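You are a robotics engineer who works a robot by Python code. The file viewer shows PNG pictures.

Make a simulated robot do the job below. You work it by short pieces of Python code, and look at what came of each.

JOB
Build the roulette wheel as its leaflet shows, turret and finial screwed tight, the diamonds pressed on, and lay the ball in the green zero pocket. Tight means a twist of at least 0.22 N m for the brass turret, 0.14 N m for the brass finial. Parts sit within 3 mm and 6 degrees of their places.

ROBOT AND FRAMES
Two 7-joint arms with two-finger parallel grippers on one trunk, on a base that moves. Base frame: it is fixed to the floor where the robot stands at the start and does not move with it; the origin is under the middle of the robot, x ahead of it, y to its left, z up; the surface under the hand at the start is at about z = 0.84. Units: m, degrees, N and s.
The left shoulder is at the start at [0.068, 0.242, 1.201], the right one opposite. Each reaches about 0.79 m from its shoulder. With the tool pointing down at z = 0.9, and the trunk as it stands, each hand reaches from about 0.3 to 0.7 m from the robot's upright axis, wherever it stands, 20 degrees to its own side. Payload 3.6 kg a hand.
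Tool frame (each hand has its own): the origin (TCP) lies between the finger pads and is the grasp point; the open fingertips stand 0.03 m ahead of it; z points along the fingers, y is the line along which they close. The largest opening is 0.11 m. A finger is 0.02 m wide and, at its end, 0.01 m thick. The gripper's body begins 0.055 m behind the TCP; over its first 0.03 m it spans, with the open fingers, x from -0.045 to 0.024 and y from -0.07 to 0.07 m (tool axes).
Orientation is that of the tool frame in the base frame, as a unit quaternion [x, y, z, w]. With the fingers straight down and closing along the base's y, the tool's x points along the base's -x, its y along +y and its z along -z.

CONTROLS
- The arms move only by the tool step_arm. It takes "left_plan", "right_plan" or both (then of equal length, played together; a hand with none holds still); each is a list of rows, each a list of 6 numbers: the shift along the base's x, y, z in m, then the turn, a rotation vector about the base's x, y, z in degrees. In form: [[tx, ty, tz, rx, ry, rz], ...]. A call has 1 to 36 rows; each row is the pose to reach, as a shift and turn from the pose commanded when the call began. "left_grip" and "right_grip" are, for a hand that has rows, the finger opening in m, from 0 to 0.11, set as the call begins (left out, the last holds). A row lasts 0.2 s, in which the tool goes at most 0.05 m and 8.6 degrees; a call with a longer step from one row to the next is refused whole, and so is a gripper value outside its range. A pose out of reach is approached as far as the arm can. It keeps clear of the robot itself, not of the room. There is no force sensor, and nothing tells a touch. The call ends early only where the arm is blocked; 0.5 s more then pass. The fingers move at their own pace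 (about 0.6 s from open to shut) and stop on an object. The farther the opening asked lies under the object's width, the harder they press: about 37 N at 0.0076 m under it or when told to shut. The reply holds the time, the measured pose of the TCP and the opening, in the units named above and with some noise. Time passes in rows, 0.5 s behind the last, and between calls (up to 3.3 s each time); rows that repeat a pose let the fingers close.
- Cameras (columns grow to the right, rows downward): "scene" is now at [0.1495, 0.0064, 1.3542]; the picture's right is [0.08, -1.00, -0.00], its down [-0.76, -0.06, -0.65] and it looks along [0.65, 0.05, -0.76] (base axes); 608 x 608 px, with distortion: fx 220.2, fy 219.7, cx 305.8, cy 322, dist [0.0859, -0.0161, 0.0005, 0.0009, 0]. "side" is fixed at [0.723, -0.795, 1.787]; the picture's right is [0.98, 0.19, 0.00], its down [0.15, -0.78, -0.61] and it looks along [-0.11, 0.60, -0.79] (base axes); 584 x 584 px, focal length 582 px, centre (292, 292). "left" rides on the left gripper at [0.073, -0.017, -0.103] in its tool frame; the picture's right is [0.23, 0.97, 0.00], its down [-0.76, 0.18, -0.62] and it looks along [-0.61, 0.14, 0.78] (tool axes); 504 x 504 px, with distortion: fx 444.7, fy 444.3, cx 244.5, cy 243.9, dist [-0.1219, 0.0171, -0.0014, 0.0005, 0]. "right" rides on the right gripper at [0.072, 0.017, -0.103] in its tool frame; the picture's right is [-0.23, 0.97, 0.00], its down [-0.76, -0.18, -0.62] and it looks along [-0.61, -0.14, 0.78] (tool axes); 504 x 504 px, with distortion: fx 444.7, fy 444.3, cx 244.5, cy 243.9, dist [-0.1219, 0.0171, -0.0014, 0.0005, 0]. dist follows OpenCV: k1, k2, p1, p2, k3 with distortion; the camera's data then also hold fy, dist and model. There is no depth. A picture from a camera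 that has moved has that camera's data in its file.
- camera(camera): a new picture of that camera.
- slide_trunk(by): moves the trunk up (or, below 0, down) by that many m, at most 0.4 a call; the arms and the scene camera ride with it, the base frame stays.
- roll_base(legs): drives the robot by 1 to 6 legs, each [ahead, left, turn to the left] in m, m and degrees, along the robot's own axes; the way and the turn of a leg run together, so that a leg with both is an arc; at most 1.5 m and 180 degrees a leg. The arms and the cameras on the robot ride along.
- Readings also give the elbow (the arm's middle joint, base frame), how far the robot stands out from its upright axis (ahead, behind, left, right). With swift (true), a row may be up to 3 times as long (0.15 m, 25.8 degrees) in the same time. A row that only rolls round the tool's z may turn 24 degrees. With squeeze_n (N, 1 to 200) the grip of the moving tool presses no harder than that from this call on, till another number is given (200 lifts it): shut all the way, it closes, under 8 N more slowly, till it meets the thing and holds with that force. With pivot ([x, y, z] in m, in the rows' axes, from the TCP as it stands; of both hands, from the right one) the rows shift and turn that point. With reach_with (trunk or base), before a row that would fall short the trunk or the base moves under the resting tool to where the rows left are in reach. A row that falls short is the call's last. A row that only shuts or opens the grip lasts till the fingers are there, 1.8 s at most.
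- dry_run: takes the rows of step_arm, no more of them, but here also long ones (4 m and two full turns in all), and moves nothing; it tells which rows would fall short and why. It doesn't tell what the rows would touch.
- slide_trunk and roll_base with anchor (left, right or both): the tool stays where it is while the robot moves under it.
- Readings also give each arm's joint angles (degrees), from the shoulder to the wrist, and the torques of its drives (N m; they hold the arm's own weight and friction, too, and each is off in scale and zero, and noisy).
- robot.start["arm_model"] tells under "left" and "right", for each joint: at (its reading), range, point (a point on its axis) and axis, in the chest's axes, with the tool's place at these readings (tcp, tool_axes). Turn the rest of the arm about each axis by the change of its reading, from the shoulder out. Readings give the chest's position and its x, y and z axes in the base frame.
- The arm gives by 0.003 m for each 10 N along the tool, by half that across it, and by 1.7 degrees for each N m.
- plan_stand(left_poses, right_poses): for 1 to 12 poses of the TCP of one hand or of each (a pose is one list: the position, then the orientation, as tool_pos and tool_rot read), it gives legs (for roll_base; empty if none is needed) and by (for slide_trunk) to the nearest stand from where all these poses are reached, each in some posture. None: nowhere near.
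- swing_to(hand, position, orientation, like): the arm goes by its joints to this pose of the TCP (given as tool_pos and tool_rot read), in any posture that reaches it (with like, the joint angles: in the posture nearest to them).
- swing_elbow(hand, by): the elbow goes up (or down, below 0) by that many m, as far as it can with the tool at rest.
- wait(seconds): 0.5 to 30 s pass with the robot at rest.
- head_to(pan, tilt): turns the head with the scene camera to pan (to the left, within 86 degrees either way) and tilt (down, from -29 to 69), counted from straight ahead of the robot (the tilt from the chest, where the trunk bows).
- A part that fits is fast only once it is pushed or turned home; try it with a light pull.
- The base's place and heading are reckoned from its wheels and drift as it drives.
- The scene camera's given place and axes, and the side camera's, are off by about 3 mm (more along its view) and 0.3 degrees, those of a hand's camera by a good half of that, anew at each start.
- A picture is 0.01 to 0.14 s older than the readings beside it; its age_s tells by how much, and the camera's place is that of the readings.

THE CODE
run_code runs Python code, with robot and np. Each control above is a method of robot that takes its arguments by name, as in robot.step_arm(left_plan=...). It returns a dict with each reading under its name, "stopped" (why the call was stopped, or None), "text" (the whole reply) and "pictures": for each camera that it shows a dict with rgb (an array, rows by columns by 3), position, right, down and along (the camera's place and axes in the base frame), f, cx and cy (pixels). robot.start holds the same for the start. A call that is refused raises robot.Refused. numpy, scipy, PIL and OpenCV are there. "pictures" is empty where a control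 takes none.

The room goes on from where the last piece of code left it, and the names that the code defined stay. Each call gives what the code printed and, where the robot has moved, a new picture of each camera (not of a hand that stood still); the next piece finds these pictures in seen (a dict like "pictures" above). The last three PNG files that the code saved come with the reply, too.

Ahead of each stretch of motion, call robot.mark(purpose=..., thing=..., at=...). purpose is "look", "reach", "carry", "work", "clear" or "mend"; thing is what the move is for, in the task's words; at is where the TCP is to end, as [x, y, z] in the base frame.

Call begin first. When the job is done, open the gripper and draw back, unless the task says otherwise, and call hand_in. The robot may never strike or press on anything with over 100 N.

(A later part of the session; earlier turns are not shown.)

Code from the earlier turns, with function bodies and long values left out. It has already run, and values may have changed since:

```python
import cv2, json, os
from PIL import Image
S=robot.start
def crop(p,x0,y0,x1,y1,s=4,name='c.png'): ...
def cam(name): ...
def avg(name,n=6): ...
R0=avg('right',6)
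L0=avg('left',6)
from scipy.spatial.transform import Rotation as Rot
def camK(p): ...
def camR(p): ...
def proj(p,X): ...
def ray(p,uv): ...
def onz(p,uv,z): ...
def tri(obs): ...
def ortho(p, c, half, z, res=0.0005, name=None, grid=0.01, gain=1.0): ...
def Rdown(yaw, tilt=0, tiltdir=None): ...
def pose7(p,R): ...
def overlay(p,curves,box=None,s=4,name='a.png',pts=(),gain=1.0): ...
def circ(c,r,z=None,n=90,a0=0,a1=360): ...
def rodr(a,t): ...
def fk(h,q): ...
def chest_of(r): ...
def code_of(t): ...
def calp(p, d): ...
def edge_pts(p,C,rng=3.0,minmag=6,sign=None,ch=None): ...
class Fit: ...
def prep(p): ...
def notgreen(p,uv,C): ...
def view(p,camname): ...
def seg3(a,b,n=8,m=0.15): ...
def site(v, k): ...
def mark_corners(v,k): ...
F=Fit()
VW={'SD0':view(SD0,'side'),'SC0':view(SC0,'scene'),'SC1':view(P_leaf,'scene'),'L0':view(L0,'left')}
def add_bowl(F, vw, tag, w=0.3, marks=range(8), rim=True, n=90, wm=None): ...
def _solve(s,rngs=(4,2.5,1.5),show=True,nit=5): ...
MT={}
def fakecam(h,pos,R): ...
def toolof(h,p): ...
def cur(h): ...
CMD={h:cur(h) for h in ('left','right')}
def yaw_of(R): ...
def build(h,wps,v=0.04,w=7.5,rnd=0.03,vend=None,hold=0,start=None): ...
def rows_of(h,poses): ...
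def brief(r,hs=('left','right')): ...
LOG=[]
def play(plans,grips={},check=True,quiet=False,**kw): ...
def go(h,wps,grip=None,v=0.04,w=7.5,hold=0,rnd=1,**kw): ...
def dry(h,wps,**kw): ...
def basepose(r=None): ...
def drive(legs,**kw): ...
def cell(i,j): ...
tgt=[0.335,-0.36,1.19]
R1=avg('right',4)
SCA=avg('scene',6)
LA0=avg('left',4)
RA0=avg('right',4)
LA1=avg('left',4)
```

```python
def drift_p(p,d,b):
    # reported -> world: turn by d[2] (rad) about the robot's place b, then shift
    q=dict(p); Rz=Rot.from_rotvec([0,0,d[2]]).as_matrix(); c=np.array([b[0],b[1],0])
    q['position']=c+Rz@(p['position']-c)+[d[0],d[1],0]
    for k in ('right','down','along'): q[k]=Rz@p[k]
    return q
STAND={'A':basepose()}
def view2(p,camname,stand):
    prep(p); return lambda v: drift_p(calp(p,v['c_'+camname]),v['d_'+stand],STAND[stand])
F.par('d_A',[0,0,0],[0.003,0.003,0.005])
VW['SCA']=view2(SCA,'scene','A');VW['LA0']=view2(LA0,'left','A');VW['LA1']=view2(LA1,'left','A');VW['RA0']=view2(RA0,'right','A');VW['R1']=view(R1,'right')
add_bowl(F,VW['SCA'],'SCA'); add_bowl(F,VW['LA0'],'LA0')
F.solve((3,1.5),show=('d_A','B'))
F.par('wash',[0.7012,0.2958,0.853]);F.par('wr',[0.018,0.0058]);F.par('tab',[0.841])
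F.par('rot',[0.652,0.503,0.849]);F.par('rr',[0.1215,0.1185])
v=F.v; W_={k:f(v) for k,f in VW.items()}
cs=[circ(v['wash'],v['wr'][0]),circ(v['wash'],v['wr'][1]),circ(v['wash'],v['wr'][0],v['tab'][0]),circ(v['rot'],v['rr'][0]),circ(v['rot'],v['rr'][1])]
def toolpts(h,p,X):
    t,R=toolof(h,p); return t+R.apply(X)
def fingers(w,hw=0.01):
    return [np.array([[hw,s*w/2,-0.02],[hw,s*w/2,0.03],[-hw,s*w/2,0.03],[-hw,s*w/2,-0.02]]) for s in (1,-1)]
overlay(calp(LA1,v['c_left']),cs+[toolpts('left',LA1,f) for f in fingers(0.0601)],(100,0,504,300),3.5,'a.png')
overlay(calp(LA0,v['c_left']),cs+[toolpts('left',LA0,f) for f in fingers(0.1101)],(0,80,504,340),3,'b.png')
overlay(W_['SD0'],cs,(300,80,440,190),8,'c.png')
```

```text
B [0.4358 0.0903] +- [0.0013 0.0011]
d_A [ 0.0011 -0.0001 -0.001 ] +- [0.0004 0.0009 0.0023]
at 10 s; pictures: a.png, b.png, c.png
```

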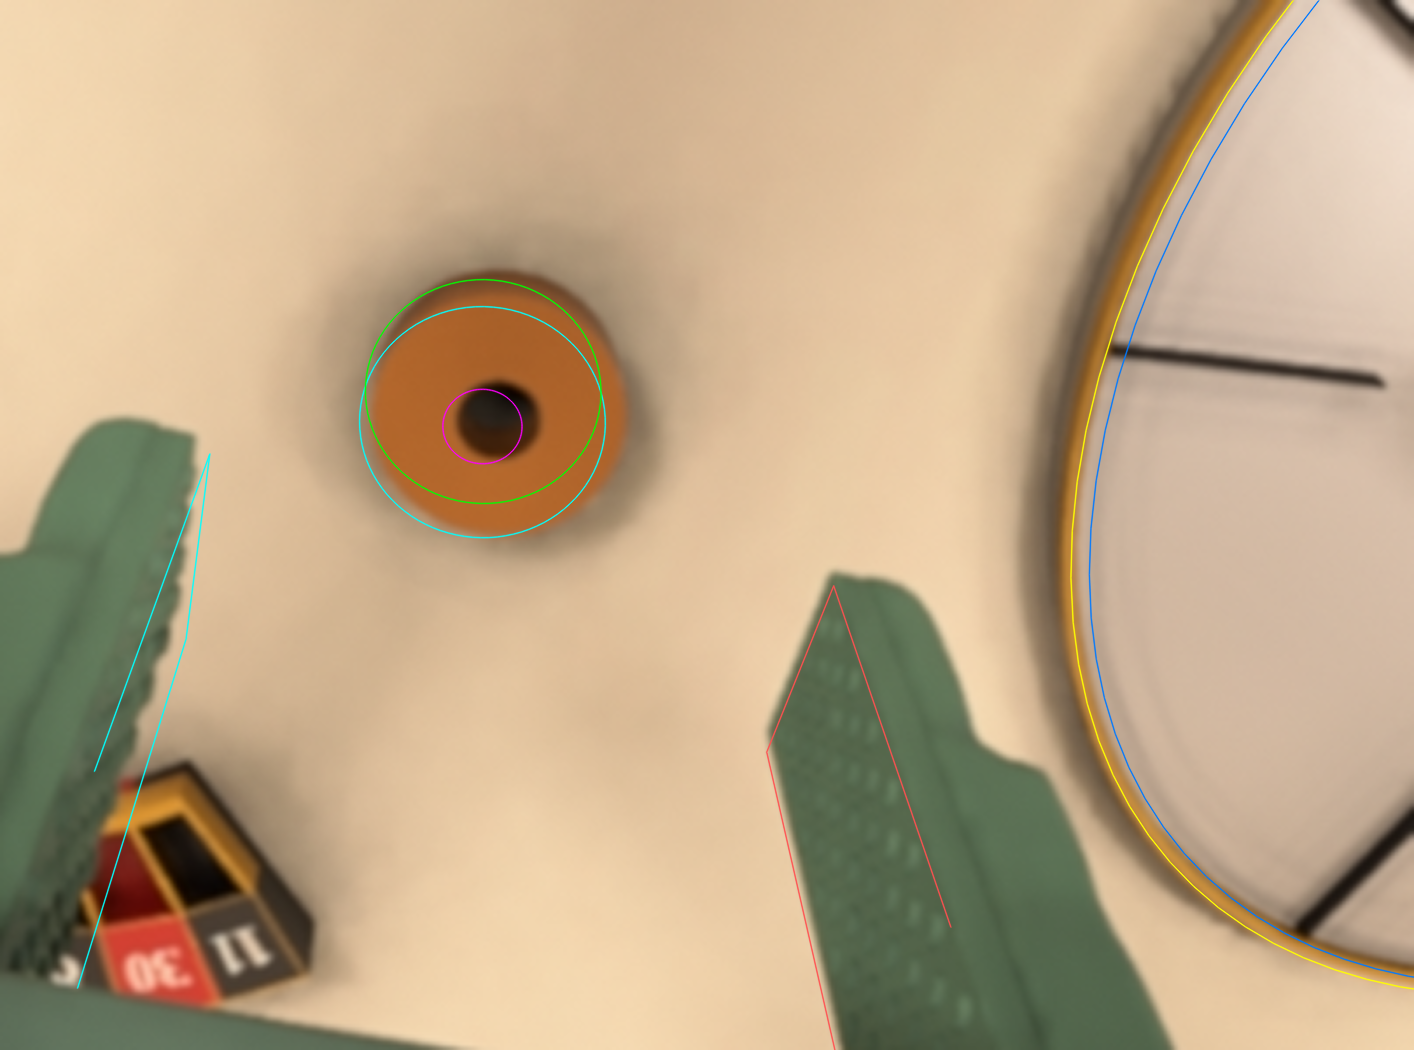

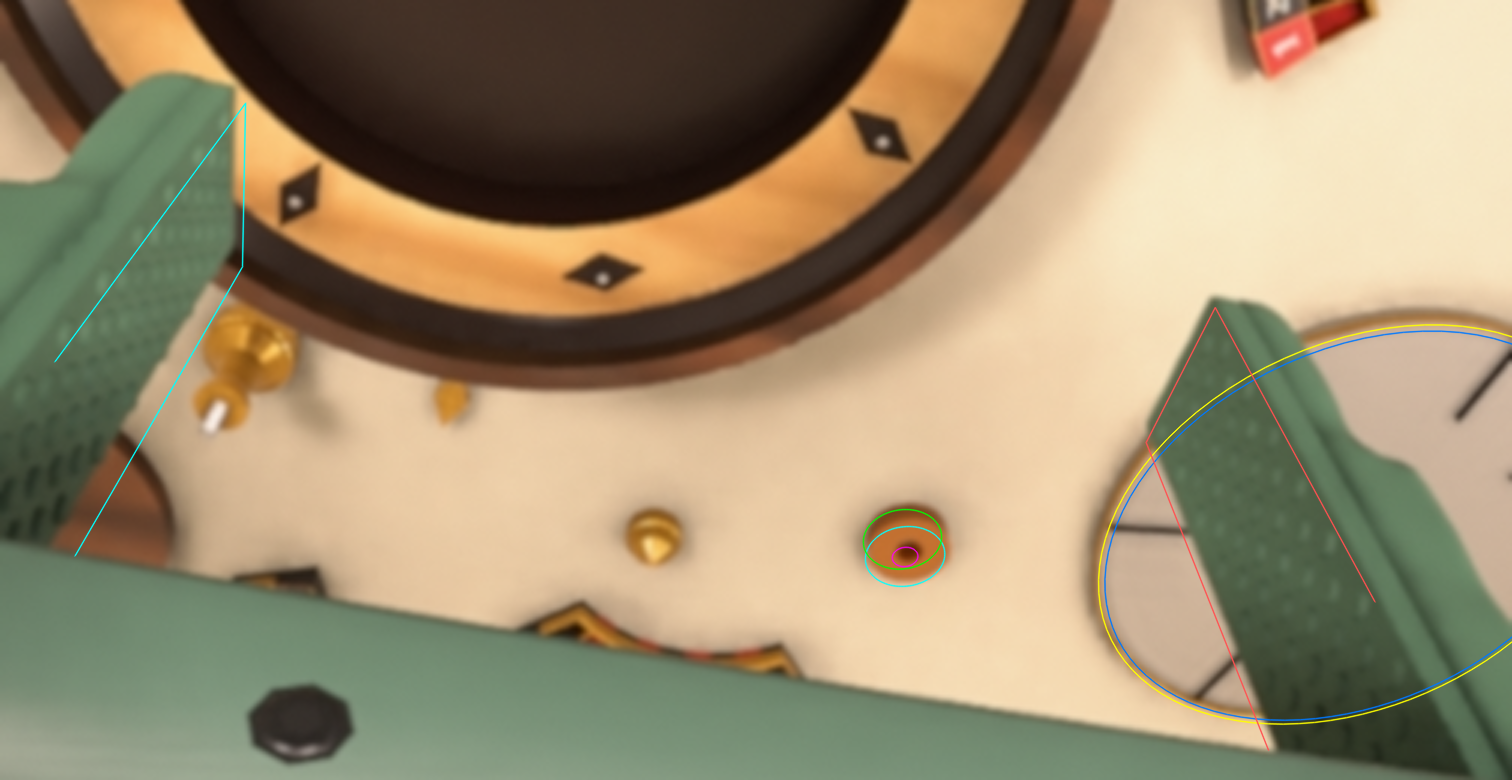

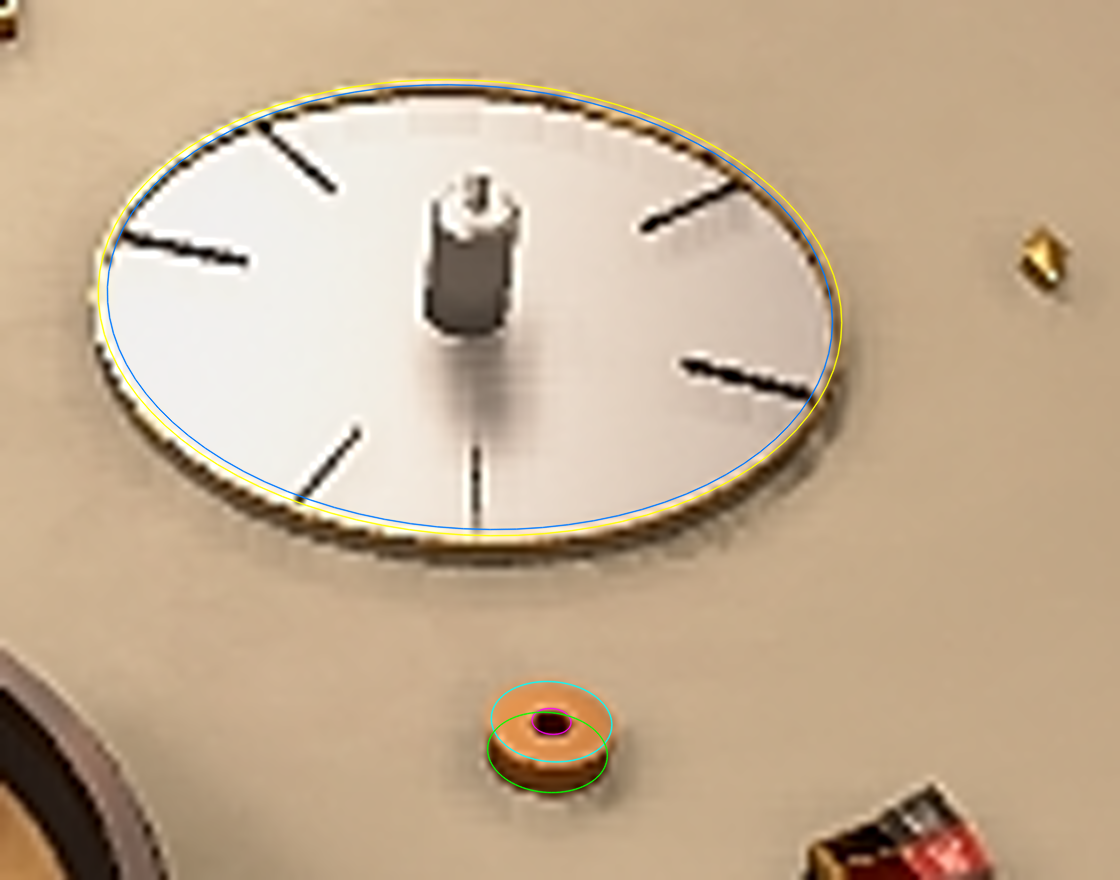

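```python
def uvc(x,y,x0,y0,s): return (x0+(x+.5)/s-.5,y0+(y+.5)/s-.5)
F.par('fg',[0.01,0.03,0.0,0.0],[0.0004,0.0004,0.0005,0.0003])
def toolview(p,h):
    # the hand camera in its own tool frame
    q=dict(prep(p)); q['position']=MT[h][0]; q['right'],q['down'],q['along']=MT[h][1].T
    return lambda v: calp(q,v['c_'+h])
def tip(v,w,sx,sy): g=v['fg']; return np.array([g[3]+sx*g[0],sy*(w/2+g[2]),g[1]])
tv1=toolview(LA1,'left'); tv0=toolview(LA0,'left')
for tv,w,pts,cr in ((tv1,0.0601,[(1,-1,196,436),(1,1,831,572),(-1,1,768,734)],(100,0,3.5)),(tv0,0.1101,[(1,-1,234,88),(-1,-1,234,247),(1,1,1213,296),(-1,1,1147,428)],(0,80,3))):
    for sx,sy,x,y in pts: F.point(tv,lambda v,w=w,sx=sx,sy=sy:tip(v,w,sx,sy),uvc(x,y,*cr),w=0.7,tag='tip')
F.par('rot',[0.6515,0.4995,0.849]);F.par('rr',[0.1225,0.1195]); F.par('wr',[0.019,0.006])
for k,uv in (('LA1',uvc(499,419,100,0,3.5)),('LA0',uvc(908,553,0,80,3)),('SD0',uvc(551,722,300,80,8)),('SC0',uvc(871,251,110,255,7))):
    F.point(VW[k],lambda v:v['wash'],uv,tag='wc')
F.par('rib0',[0.66,0.425,0.85])
for k,uv in (('LA1',uvc(1381,383,100,0,3.5)),('SD0',uvc(477,443,300,80,8)),('SC0',uvc(576,292,110,255,7))):
    F.point(VW[k],lambda v:v['rib0'],uv,w=0.5,tag='rib')
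F.solve((1.5,),show=('c_left','wash','fg','rib0'))
for k in ('LA1','LA0'):
    F.edge(VW[k],lambda v:circ(v['wash'],v['wr'][1],n=20),w=0.4,minmag=10,tag='wh')
    F.edge(VW[k],lambda v:circ(v['wash'],v['wr'][0],n=20,a0=-95,a1=95),w=0.4,minmag=10,tag='wo')
F.edge(VW['LA1'],lambda v:circ(v['wash'],v['wr'][0],n=12,a0=150,a1=230),w=0.4,minmag=3,ch=[-1,0,0],tag='wo2')
F.edge(VW['LA1'],lambda v:circ(v['wash'],v['wr'][0],v['tab'][0],n=12,a0=150,a1=230),w=0.4,minmag=8,tag='wb')
F.edge(VW['SD0'],lambda v:circ(v['wash'],v['wr'][0],n=20,a0=0,a1=180),w=0.3,minmag=8,tag='wo')
F.edge(VW['SD0'],lambda v:circ(v['wash'],v['wr'][0],v['tab'][0],n=10,a0=210,a1=330),w=0.3,minmag=8,tag='wb')
F.solve((2,1.5),show=('c_left','c_side','d_A','B','ap_in','wash','wr','tab','fg','rib0')); F.report()
v=F.v; W_={k:f(v) for k,f in VW.items()}
cs=[circ(v['wash'],v['wr'][0]),circ(v['wash'],v['wr'][1]),circ(v['wash'],v['wr'][0],v['tab'][0]),circ(v['rot'],v['rr'][0]),circ(v['rot'],v['rr'][1])]
overlay(W_['LA1'],cs,(100,0,504,300),3.5,'a.png')
```

```text
c_left [ 0.0038  0.0027 -0.0005  0.0017  0.0008  0.0006] +- [0.0014 0.0015 0.0013 0.0003 0.0004 0.0009]
wash [0.7035 0.2986 0.8503] +- [0.0011 0.0007 0.002 ]
fg [0.0097 0.0301 0.0005 0.0001] +- [0.0001 0.0004 0.0003 0.0003]
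rib0 [0.6642 0.426  0.8497] +- [0.0039 0.0057 0.0059]
c_left [ 0.0026  0.0023 -0.0002  0.0017  0.0006  0.0005] +- [0.0013 0.0011 0.0013 0.0002 0.0004 0.0009]
c_side [-0.0041 -0.0002  0.0013  0.0003  0.0015 -0.0021] +- [0.0018 0.0018 0.0028 0.0023 0.0022 0.0024]
B [0.4378 0.0912] +- [0.0008 0.0004]
ap_in [0.1252 0.8854] +- [0.0003 0.0015]
d_A [ 0.0015  0.0001 -0.001 ] +- [0.0004 0.0008 0.0021]
wash [0.7043 0.2987 0.8495] +- [0.001  0.0007 0.0018]
wr [0.0189 0.006 ] +- [0.0003 0.0002]
tab [0.8374] +- [0.0021]
fg [0.0097 0.0301 0.0005 0.0001] +- [0.0001 0.0004 0.0003 0.0003]
rib0 [0.6656 0.4284 0.848 ] +- [0.0016 0.0032 0.0047]
  SD0in n=88 med|r|=0.13 mean=-0.08;  SD0out n=75 med|r|=0.26 mean=-0.21;  SD0rim n=46 med|r|=0.17 mean=0.07;  SD0mk n=124 med|r|=0.21 mean=-0.02;  SC0in n=91 med|r|=0.19 mean=0.12;  SC0out n=87 med|r|=0.20 mean=0.06;  SC0rim n=72 med|r|=0.23 mean=0.13;  SC0mk n=126 med|r|=0.17 mean=0.02;  SC1in n=91 med|r|=0.19 mean=0.19;  SC1out n=91 med|r|=0.25 mean=-0.09;  SC1rim n=64 med|r|=0.33 mean=0.27;  SC1mk n=128 med|r|=0.19 mean=-0.01;  L0in n=72 med|r|=0.05 mean=-0.02;  L0out n=61 med|r|=0.45 mean=0.44;  L0rim n=53 med|r|=0.20 mean=0.09;  L0mk n=85 med|r|=0.40 mean=-0.02;  SCAin n=91 med|r|=0.11 mean=0.08;  SCAout n=91 med|r|=0.17 mean=-0.12;  SCArim n=77 med|r|=0.14 mean=-0.01;  SCAmk n=123 med|r|=0.16 mean=-0.00;  LA0in n=52 med|r|=0.31 mean=-0.31;  LA0out n=44 med|r|=0.19 mean=0.03;  LA0rim n=39 med|r|=0.64 mean=-0.64;  LA0mk n=78 med|r|=0.19 mean=-0.02;  tip n=14 med|r|=0.17 mean=0.07;  wc n=8 med|r|=0.17 mean=0.11;  rib n=6 med|r|=0.11 mean=-0.05;  wh n=42 med|r|=0.26 mean=-0.20;  wo n=53 med|r|=0.15 mean=-0.04;  wb n=24 med|r|=0.07 mean=0.00;
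at 10 s; pictures: a.png
```

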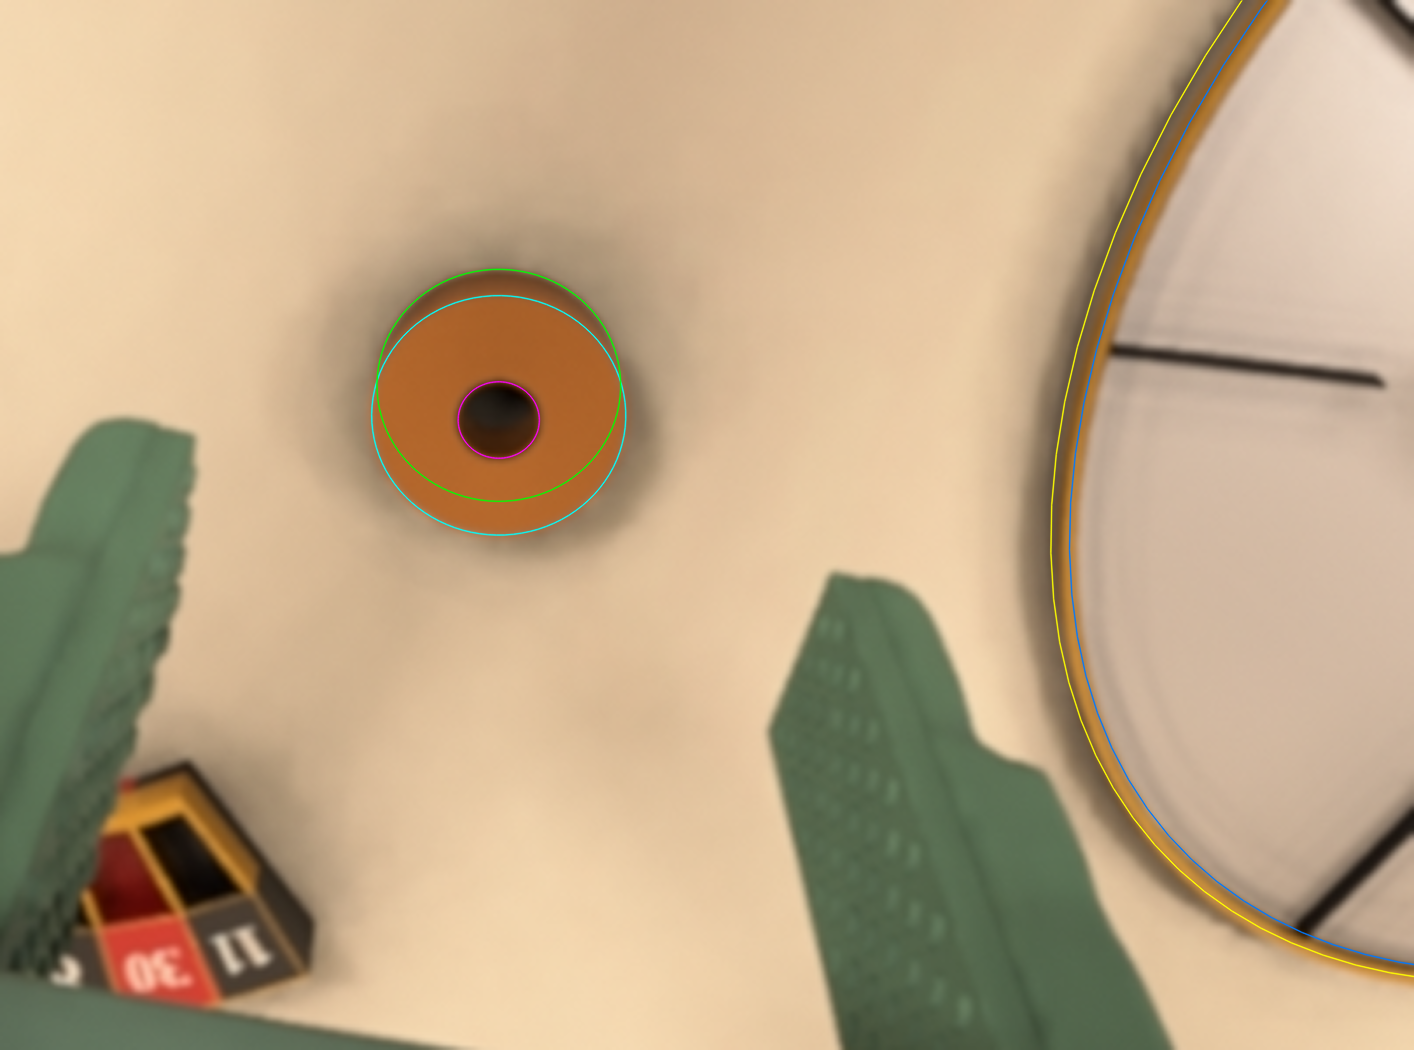

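```python
NOW={'stand':'A'}
def w2r(X,v=None,stand=None):
    stand=stand or NOW['stand']; d=(v or F.v)['d_'+stand]; b=STAND[stand]; c=np.array([b[0],b[1],0])
    return Rot.from_rotvec([0,0,-d[2]]).apply(np.asarray(X,float)-c-[d[0],d[1],0])+c
def r2w(X,v=None,stand=None):
    stand=stand or NOW['stand']; d=(v or F.v)['d_'+stand]; b=STAND[stand]; c=np.array([b[0],b[1],0])
    return Rot.from_rotvec([0,0,d[2]]).apply(np.asarray(X,float)-c)+c+[d[0],d[1],0]
w=w2r(F.v['wash']); print(w)
robot.mark(purpose="reach", thing="washer", at=[w[0],w[1],0.8715])
r=go('left',[([w[0],w[1],0.91],Rdown(0),0.035),([w[0],w[1],0.8715],None,0.02)])
LA2=avg('left',4); VW['LA2']=view2(LA2,'left','A')
v=F.v
overlay(VW['LA2'](v),cs,(100,0,504,300),3.5,'a.png')
```

```text
[0.7026 0.2992 0.8495]
left pos [0.7014 0.301  0.8718] yaw 0.1 z-axis [-0.002 -0.    -1.   ] w 0.0601 err mm [-1.2  1.8  0.3] 
   q [85.8, 24.0, -95.6, 45.2, 116.0, -89.5, 48.2] tau [15.61, -0.1, 5.37, -0.5, 0.07, -0.03, -0.08] elbow [0.4316, 0.3766, 1.1403]
t 11.4 base [0.073, 0.0343, 0.1] chest [0.1234, 0.0335, 1.2029] stopped: None
at 11 s; pictures: scene, left, side, a.png
```

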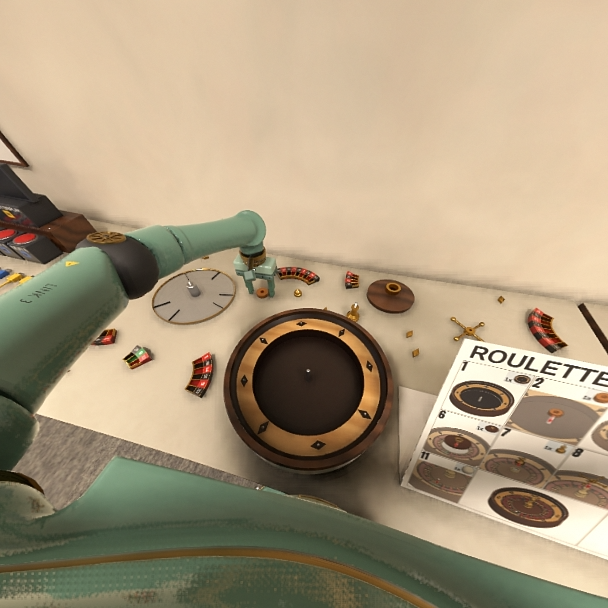

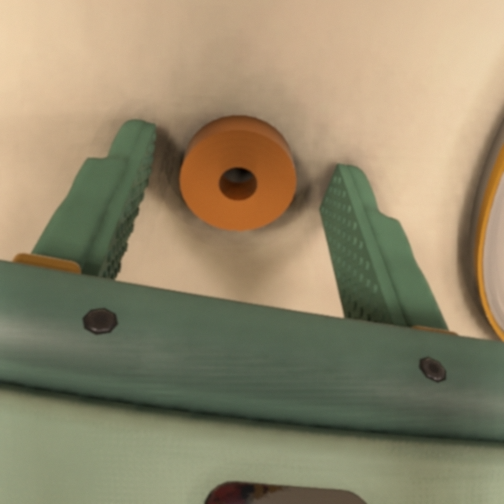

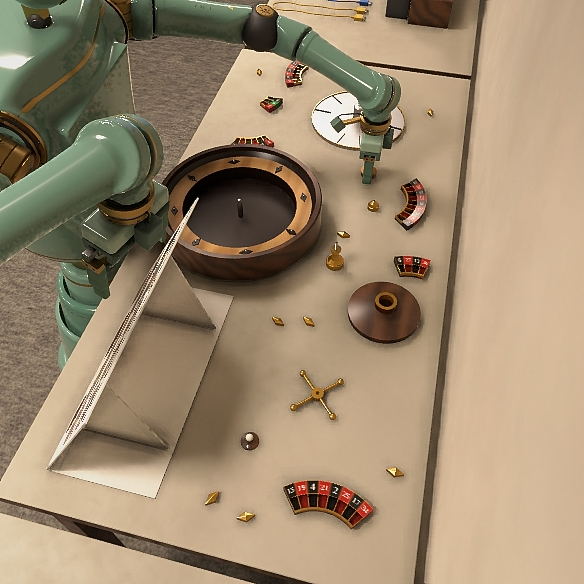

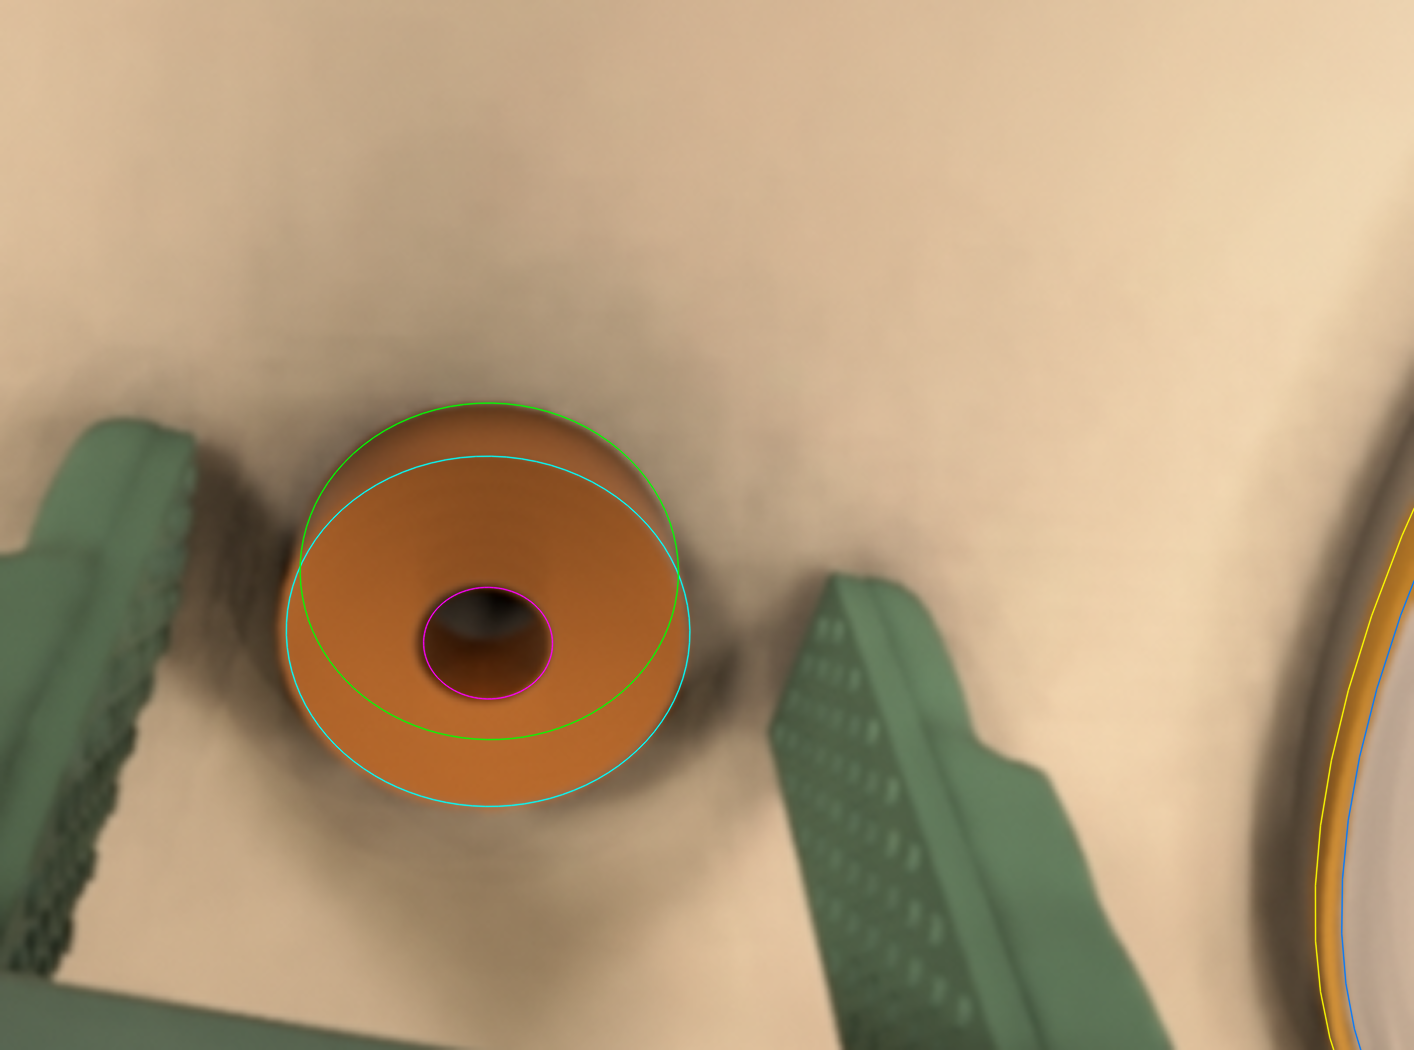

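```python
p=cam('left'); print(toolof('left',p)[0],toolof('left',LA2)[0],toolof('left',r['pictures']['left'])[0],toolof('left',seen['left'])[0], CMD['left'][0])
k='LA2'
F.edge(VW[k],lambda v:circ(v['wash'],v['wr'][1],n=20),w=0.4,minmag=8,tag='wh2')
F.edge(VW[k],lambda v:circ(v['wash'],v['wr'][0],n=20,a0=-95,a1=95),w=0.4,minmag=6,tag='wo2')
F.edge(VW[k],lambda v:circ(v['wash'],v['wr'][0],v['tab'][0],n=12,a0=150,a1=230),w=0.4,minmag=5,tag='wb2')
F.solve((3,1.5),show=('c_left','d_A','B','ap_in','wash','wr','tab','fg')); F.report()
print(w2r(F.v['wash']))
```

```text
Traceback (most recent call last):
  File "code24", line 2, in <module>
    p=cam('left'); print(toolof('left',p)[0],toolof('left',LA2)[0],toolof('left',r['pictures']['left'])[0],toolof('left',seen['left'])[0], CMD['left'][0])
                                                                                 ~~~~~~~~~~~~~^^^^^^^^
KeyError: 'left'
at 11 s; pictures: none, as the robot has not moved
```

```python
print(r['pictures'].keys())
p=cam('left'); print(toolof('left',p)[0],toolof('left',LA2)[0],toolof('left',seen['left'])[0], CMD['left'][0])
k='LA2'
F.edge(VW[k],lambda v:circ(v['wash'],v['wr'][1],n=20),w=0.4,minmag=8,tag='wh2')
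F.edge(VW[k],lambda v:circ(v['wash'],v['wr'][0],n=20,a0=-95,a1=95),w=0.4,minmag=6,tag='wo2')
F.edge(VW[k],lambda v:circ(v['wash'],v['wr'][0],v['tab'][0],n=12,a0=150,a1=230),w=0.4,minmag=5,tag='wb2')
F.solve((3,1.5),show=('c_left','d_A','B','ap_in','wash','wr','tab','fg')); F.report()
print(w2r(F.v['wash']))
```

```text
dict_keys([])
[0.7009 0.3    0.8729] [0.7009 0.3    0.8729] [0.7009 0.3    0.8729] [0.7026 0.2992 0.8715]
c_left [ 0.0023  0.0012 -0.0009  0.0019  0.0006  0.0004] +- [0.0008 0.001  0.0013 0.0002 0.0004 0.0009]
B [0.4377 0.0908] +- [0.0008 0.0004]
ap_in [0.1251 0.886 ] +- [0.0003 0.0014]
d_A [ 0.0014  0.0001 -0.0013] +- [0.0004 0.0008 0.0021]
wash [0.7039 0.2981 0.8504] +- [0.0009 0.0006 0.0012]
wr [0.0189 0.0062] +- [0.0002 0.0001]
tab [0.8384] +- [0.0013]
fg [0.0097 0.0301 0.0005 0.0002] +- [0.0001 0.0004 0.0003 0.0003]
  SD0in n=88 med|r|=0.12 mean=-0.07;  SD0out n=75 med|r|=0.25 mean=-0.20;  SD0rim n=46 med|r|=0.16 mean=0.11;  SD0mk n=125 med|r|=0.22 mean=-0.03;  SC0in n=91 med|r|=0.19 mean=0.14;  SC0out n=87 med|r|=0.18 mean=0.05;  SC0rim n=78 med|r|=0.26 mean=0.10;  SC0mk n=127 med|r|=0.16 mean=0.03;  SC1in n=91 med|r|=0.22 mean=0.22;  SC1out n=91 med|r|=0.23 mean=-0.05;  SC1rim n=63 med|r|=0.32 mean=0.29;  SC1mk n=128 med|r|=0.18 mean=-0.02;  L0in n=72 med|r|=0.06 mean=-0.02;  L0out n=61 med|r|=0.42 mean=0.41;  L0rim n=52 med|r|=0.23 mean=0.10;  L0mk n=85 med|r|=0.43 mean=-0.08;  SCAin n=91 med|r|=0.11 mean=0.09;  SCAout n=91 med|r|=0.17 mean=-0.11;  SCArim n=75 med|r|=0.12 mean=0.01;  SCAmk n=124 med|r|=0.19 mean=0.00;  LA0in n=52 med|r|=0.31 mean=-0.31;  LA0out n=44 med|r|=0.16 mean=0.05;  LA0rim n=39 med|r|=0.67 mean=-0.67;  LA0mk n=78 med|r|=0.19 mean=-0.02;  tip n=14 med|r|=0.16 mean=0.04;  wc n=8 med|r|=0.18 mean=0.09;  rib n=6 med|r|=0.13 mean=-0.06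;  wh n=42 med|r|=0.44 mean=-0.40;  wo n=53 med|r|=0.22 mean=-0.17;  wo2 n=21 med|r|=0.19 mean=0.19;  wb n=24 med|r|=0.13 mean=0.01;  wh2 n=21 med|r|=0.16 mean=0.14;  wb2 n=13 med|r|=0.08 mean=0.01;
[0.7022 0.2988 0.8504]
at 11 s; pictures: none, as the robot has not moved
```

```python
def mount(h,p,r):
    Rt=Rot.from_quat(r[h+'_tool_rot']).as_matrix()
    return Rt.T@(p['position']-np.array(r[h+'_tool_pos'])), np.degrees(Rot.from_matrix(Rt.T@camR(p).T@MT[h][1].T).as_rotvec())
print(len(LOG))
for h,p,rr in (('left',L0,S),('left',LA0,LOG[1]),('left',LA1,LOG[2]),('left',LA2,LOG[3]),('right',R0,S),('right',R1,LOG[0]),('right',RA0,LOG[1])):
    c,C=chest_of(rr); f=c+C@fk(h,rr[h+'_joint angles'])[0]
    print(h,*mount(h,p,rr),'fk-read',(f-rr[h+'_tool_pos'])*1e3,p['age_s'])
print(open('now.json').read()[:1500])
print(os.listdir('pics')[:10])
```

```text
4
left [ 0.0722 -0.0182 -0.1032] [ 0.0046 -0.0006 -0.0022] fk-read [ 1.0694 -0.3456  0.3002] 0.039
left [ 0.0727 -0.0176 -0.103 ] [ 0.0167  0.0309 -0.0667] fk-read [-1.7169  0.4547  0.9315] 0.025
left [ 0.0727 -0.0174 -0.1043] [-0.063   0.0234 -0.0692] fk-read [-1.3514  2.1009  1.6421] 0.029
left [ 0.0726 -0.019  -0.1044] [ 0.1426  0.0433 -0.0384] fk-read [-0.2339 -1.0861  0.3844] 0.043
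right [ 0.0712  0.0177 -0.1034] [0. 0. 0.] fk-read [1.3781 0.4737 0.9032] 0.04
right [ 0.0723  0.0176 -0.1032] [-0.068  -0.0644 -0.103 ] fk-read [1.652  0.3686 1.6062] 0.024
right [ 0.073   0.0172 -0.104 ] [-0.0762 -0.1551  0.0387] fk-read [-1.5359  0.2601  1.6321] 0.026
{"scene": "pics/273_scene", "right": "pics/273_right", "left": "pics/273_left", "side": "pics/273_side"}
['001_scene.png', '273_left.json', '266_left.png', '265_left.png', '245_scene.png', '229_right.json', '266_left.json', '054_left.png', '025_side.png', '014_right.json']
at 11 s; pictures: none, as the robot has not moved
```

```python
MT['left']=(np.array([0.0725,-0.0175,-0.1035]),MT['left'][1]); MT['right']=(np.array([0.0723,0.0175,-0.1035]),MT['right'][1])
for h in ('left','right'): F.par('e_'+h,np.zeros(6),[0.001]*3+[0.0005]*3)
def toolview(p,h):
    q=dict(prep(p)); q['position']=MT[h][0]; q['right'],q['down'],q['along']=MT[h][1].T
    return lambda v: calp(q,v['c_'+h]+v['e_'+h])
tvn=toolview(LA1,'left')
for o in F.obs:
    if o['tag']=='tip': o['view']=tvn
def truetool(h,p,v=None):
    # the fingers' frame, in the reported frame, from a hand camera's picture
    v=v or F.v; a=calp(p,v['c_'+h]); b=toolview(p,h)(v)
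    Rm=camR(a).T@camR(b); return a['position']-Rm@b['position'],Rot.from_matrix(Rm)
F.solve((1.5,),show=('c_left','e_left','wash','tab'))
print(truetool('left',LA2)[0],w2r(F.v['wash']))
b=w2r(np.r_[F.v['B'],0.9])
robot.mark(purpose="reach", thing="washer", at=list(CMD['left'][0]))
r=play({'left':[CMD['left']]},{'left':0.0},squeeze_n=20)
LA3=avg('left',3)
if 0.033<r['left_gripper_width']<0.041:
    robot.mark(purpose="carry", thing="washer", at=[b[0],b[1],0.888])
    p=CMD['left'][0]
    r=go('left',[(p+[-0.005,0,0.06],None,0.03),([0.62,0.235,0.985],Rdown(-12)),([b[0],b[1],0.995],Rdown(-45))],v=0.045)
    LA4=avg('left',4); VW['LA4']=view2(LA4,'left','A')
    Image.fromarray(cv2.resize(LA4['rgb'][:340],None,fx=2.5,fy=2.5,interpolation=cv2.INTER_CUBIC)).save('a.png')
```

```text
c_left [ 0.0024  0.0015 -0.0005  0.0009  0.0001  0.0005] +- [0.0008 0.001  0.0015 0.0007 0.0006 0.0011]
wash [0.7037 0.2969 0.8503] +- [0.0011 0.0009 0.0014]
tab [0.8383] +- [0.0015]
e_left [-0.0002 -0.0002 -0.0002 -0.0003  0.0003  0.0001] +- [0.001  0.001  0.001  0.0005 0.0004 0.0005]
[0.7007 0.2996 0.8724] [0.702  0.2977 0.8503]
left pos [0.7014 0.3007 0.8715] yaw 0.1 z-axis [-0.     0.002 -1.   ] w 0.0372 err mm [-1.2  1.5  0. ] 
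   q [85.8, 24.3, -95.6, 45.8, 115.6, -89.2, 48.5] tau [15.84, -0.06, 5.46, -0.66, -0.07, 0.01, -0.03] elbow [0.434, 0.3749, 1.1366]
t 12.7 base [0.073, 0.0343, 0.1] chest [0.1236, 0.0335, 1.2029] stopped: None
left pos [0.4347 0.0919 0.9926] yaw -44.8 z-axis [-0.003 -0.001 -1.   ] w 0.0372 err mm [-1.4  1.5 -2.4] 
   q [103.7, 24.2, -99.3, 121.4, 121.0, -97.5, 81.5] tau [11.3, 0.24, 7.51, -0.85, 0.02, 0.08, -0.08] elbow [0.4383, 0.3721, 1.2283]
t 15.6 base [0.073, 0.0343, 0.1] chest [0.1243, 0.0348, 1.2032] stopped: None
at 16 s; pictures: scene, left, side, a.png
```

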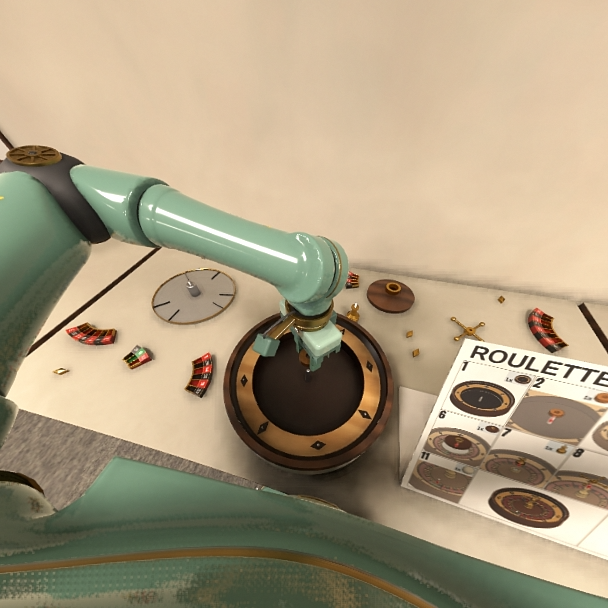

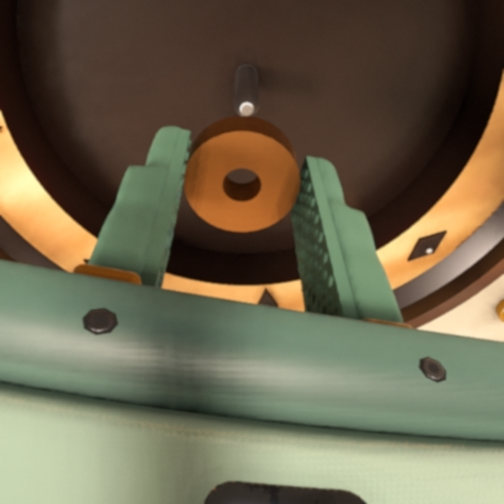

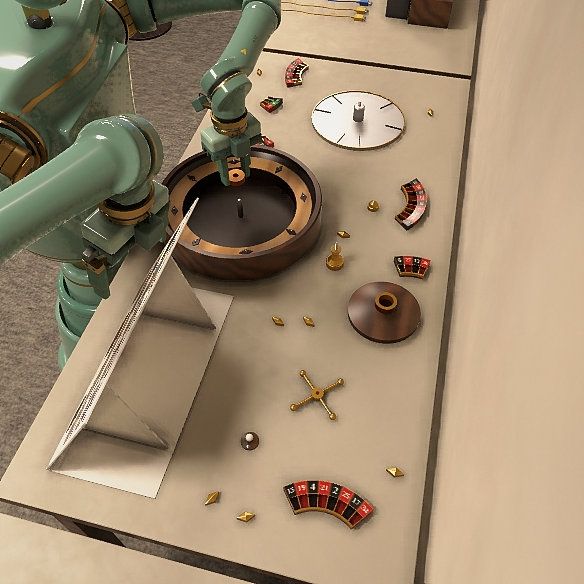

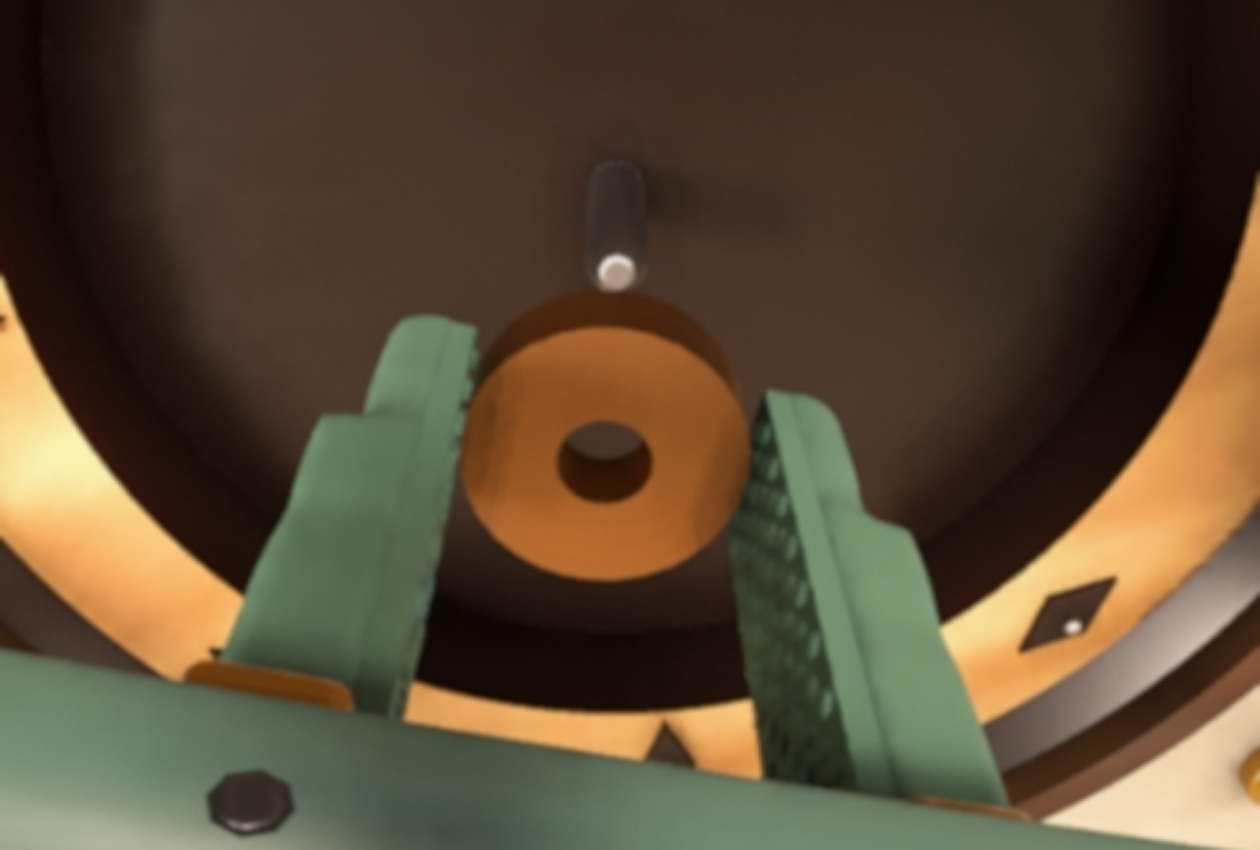

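```python
def view3(F,p,camname,stand,tag,sig=0.0003):
    prep(p); F.par('n_'+tag,np.zeros(6),[0.0006]*3+[sig]*3)
    return lambda v: drift_p(calp(p,v['c_'+camname]+v['n_'+tag]),v['d_'+stand],STAND[stand])
VW['LA4']=view3(F,LA4,'left','A','LA4')
F.par('sp',[0.9005,0.0035]); F.par('floor',[0.851])
add_bowl(F,VW['LA4'],'LA4',marks=[0],rim=False,n=180)
spt=lambda v:np.r_[v['B'],v['sp'][0]]
F.point(VW['LA4'],spt,uvc(616.5,272.5,0,0,2.5),tag='sp')
F.point(VW['SD0'],spt,uvc(535,420,150,130,6),tag='sp');F.point(VW['L0'],spt,uvc(594.5,367.5,0,0,3),tag='sp');F.point(VW['SC0'],spt,uvc(547.5,378.5,190,290,6),tag='sp')
F.par('sp',[0.9005,0.0035],[0.01,0.0001])
F.edge(VW['LA4'],lambda v:circ(v['B'],v['ap_in'][0],v['floor'][0],n=30,a0=-65,a1=-35),w=0.3,minmag=1,tag='floor')
F.solve((4,2,1.5),show=('c_left','e_left','n_LA4','d_A','B','ap_in','ap_out','rp','ph','mk','sp','floor','wash','wr','tab'))
v=F.v
# the washer in the hand
G=Fit(); G.v.update({k:x.copy() for k,x in v.items()}); tv=toolview(LA4,'left')
t_,R_=truetool('left',LA3); print('at grasp',R_.inv().apply(w2r(v['wash'])-t_))
G.par('h',R_.inv().apply(w2r(v['wash'])-t_),[0.003,0.003,0.0007])
G.edge(tv,lambda v:circ(v['h'],v['wr'][1],n=24),w=0.4,minmag=6); G.edge(tv,lambda v:circ(v['h'],v['wr'][0],n=30,a0=-60,a1=60),w=0.4,minmag=6);G.edge(tv,lambda v:circ(v['h'],v['wr'][0],n=30,a0=120,a1=240),w=0.4,minmag=6)
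G.solve((5,2,1.5)); G.report()
p=VW['LA4'](v)
cs=[circ(v['B'],*v['ap_in']),circ(v['B'],0.0057,v['floor'][0]),circ(v['B'],0.0057,v['sp'][0]-0.004),circ(v['B'],v['ap_in'][0],v['floor'][0]),mark_corners(v,0)[[0,1,2,3,0]]]
overlay(p,cs,(150,30,504,310),4,'a.png',pts=[spt(v)],gain=1.5)
h=G.v['h']; overlay(tv(v),[circ(h,v['wr'][0]),circ(h,v['wr'][1]),circ(h,v['wr'][0],h[2]+0.012),circ(h,v['wr'][1],h[2]+0.012)],(150,90,340,250),5,'b.png',gain=1.5)
```

```text
c_left [ 0.0014  0.0018 -0.0004  0.0008  0.0004  0.0018] +- [0.0008 0.0009 0.0013 0.0005 0.0006 0.0008]
B [0.4392 0.0903] +- [0.0006 0.0004]
ap_in [0.1253 0.8846] +- [0.0003 0.0011]
ap_out [0.1583 0.889 ] +- [0.0003 0.0011]
rp [0.1425] +- [0.0003]
ph [18.9684] +- [0.1073]
mk [0.0153 0.0075] +- [0.0008 0.0004]
d_A [ 0.0013 -0.0001 -0.0015] +- [0.0003 0.0008 0.0021]
wash [0.705  0.297  0.8492] +- [0.0009 0.0007 0.0012]
wr [0.0189 0.0062] +- [0.0002 0.0001]
tab [0.8371] +- [0.0013]
e_left [ 0.      0.0002 -0.0001  0.0002 -0.     -0.0001] +- [0.001  0.001  0.0009 0.0004 0.0004 0.0005]
n_LA4 [ 0.     -0.0005 -0.0002 -0.0005 -0.0001  0.0001] +- [0.0006 0.0006 0.0006 0.0003 0.0003 0.0003]
sp [0.8999 0.0035] +- [0.0013 0.0001]
floor [0.8507] +- [0.0013]
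at grasp [-0.0013 -0.0022  0.0231]
h [-0.0015 -0.      0.0221] +- [0.0002 0.0001 0.0004]
   n=87 med|r|=0.15 mean=-0.14;
at 16 s; pictures: a.png, b.png
```

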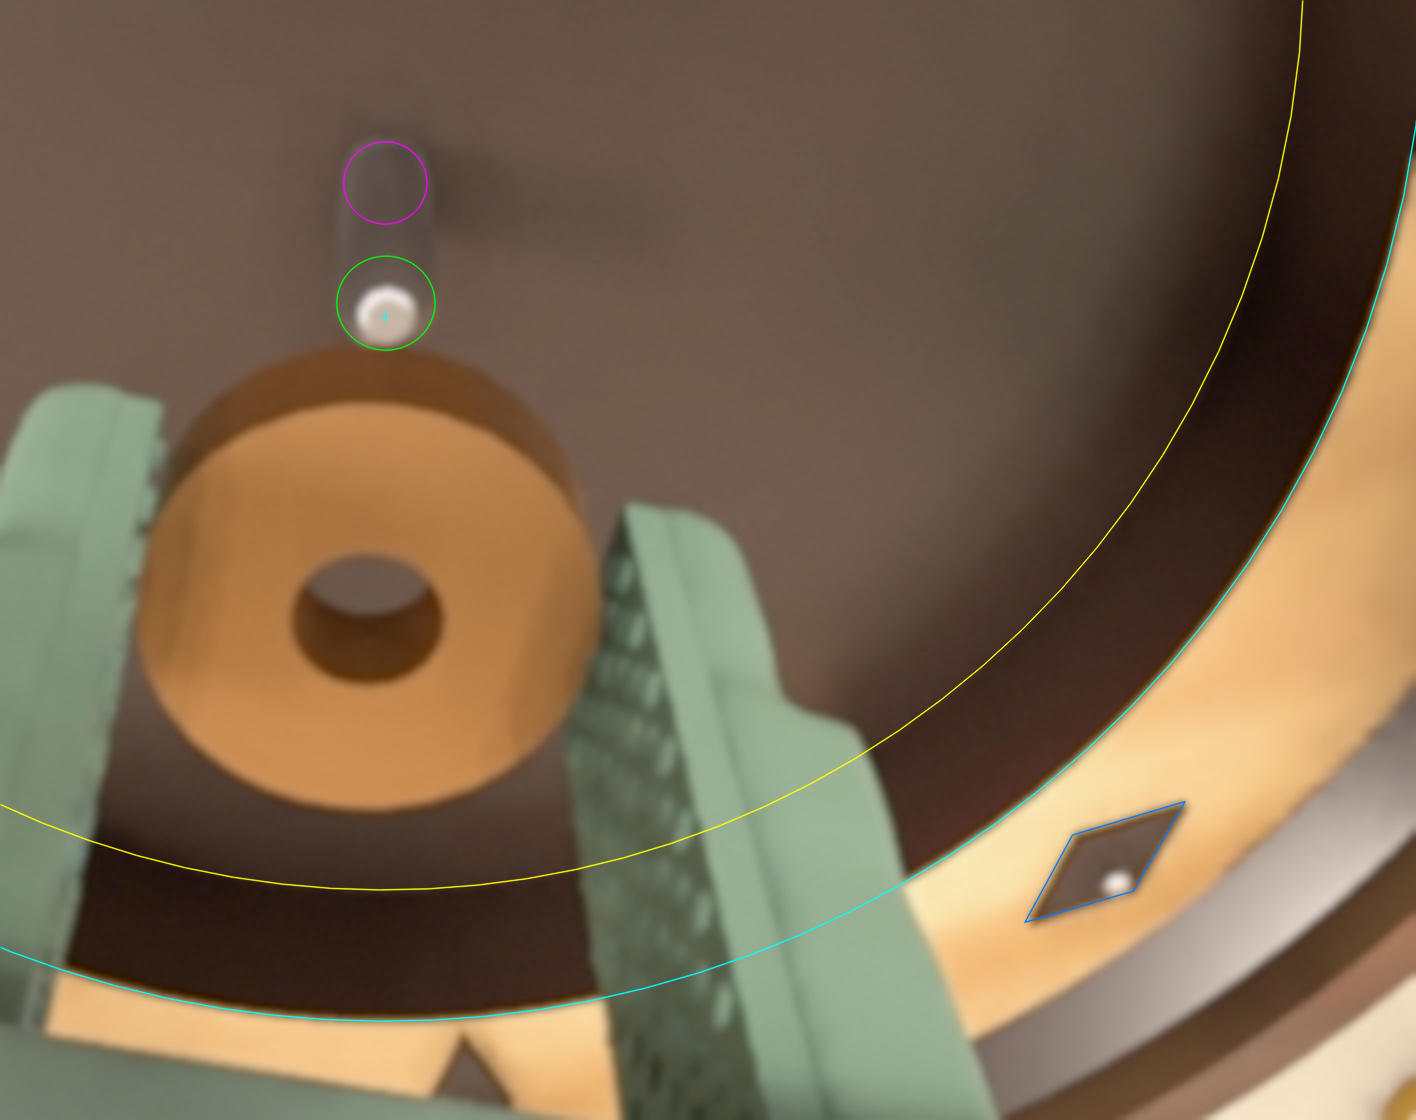

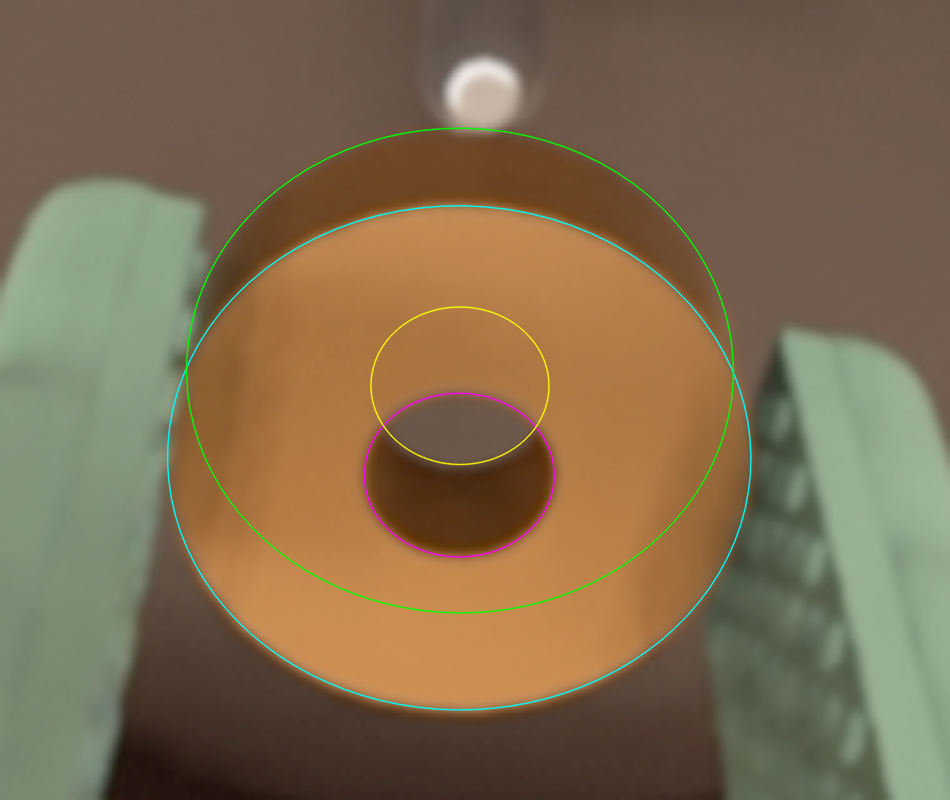

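```python
def handW(vw,h,v=None):
    v=v or F.v; a=vw(v); b=toolview(S['pictures'][h],h)(v); Rm=camR(a).T@camR(b)
    return a['position']-Rm@b['position'],Rot.from_matrix(Rm)
HW=G.v['h']+[0,0,0.012]   # the hole's lower mouth in the tool frame
t_,R_=handW(VW['LA4'],'left'); cur_h=t_+R_.apply(HW); d=np.r_[F.v['B'],F.v['sp'][0]+0.004]-cur_h
print(cur_h,d,R_.apply([0,0,1]))
r=go('left',[(CMD['left'][0]+[d[0],d[1],d[2]*0.5],None,0.02),(CMD['left'][0]+d,None,0.015)])
LA5=avg('left',4); VW['LA5']=view3(F,LA5,'left','A','LA5')
t_,R_=handW(VW['LA5'],'left'); print('off mm',(t_+R_.apply(HW)-np.r_[F.v['B'],F.v['sp'][0]])*1e3,R_.apply([0,0,1]))
v=F.v
overlay(VW['LA5'](v),[circ(v['B'],*v['ap_in']),circ(v['B'],0.0059,v['floor'][0]),circ(v['B'],0.0035,v['sp'][0])],(100,30,400,300),4,'a.png',gain=1.5)
```

```text
[0.4365 0.09   0.9592] [ 0.0027  0.0003 -0.0553] [-0.0027 -0.001  -1.    ]
left pos [0.438  0.0905 0.9387] yaw -44.8 z-axis [-0.004 -0.    -1.   ] w 0.0372 err mm [-0.8 -0.2 -1. ] 
   q [96.5, 23.6, -102.6, 119.0, 111.2, -94.6, 79.8] tau [11.5, -0.63, 7.5, 0.28, -0.02, 0.04, -0.05] elbow [0.4394, 0.3742, 1.1859]
t 17.0 base [0.073, 0.0342, 0.1] chest [0.1242, 0.0348, 1.2032] stopped: None
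off mm [ 1.2411 -0.9275  6.1528] [-0.0029  0.0003 -1.    ]
at 17 s; pictures: scene, left, side, a.png
```

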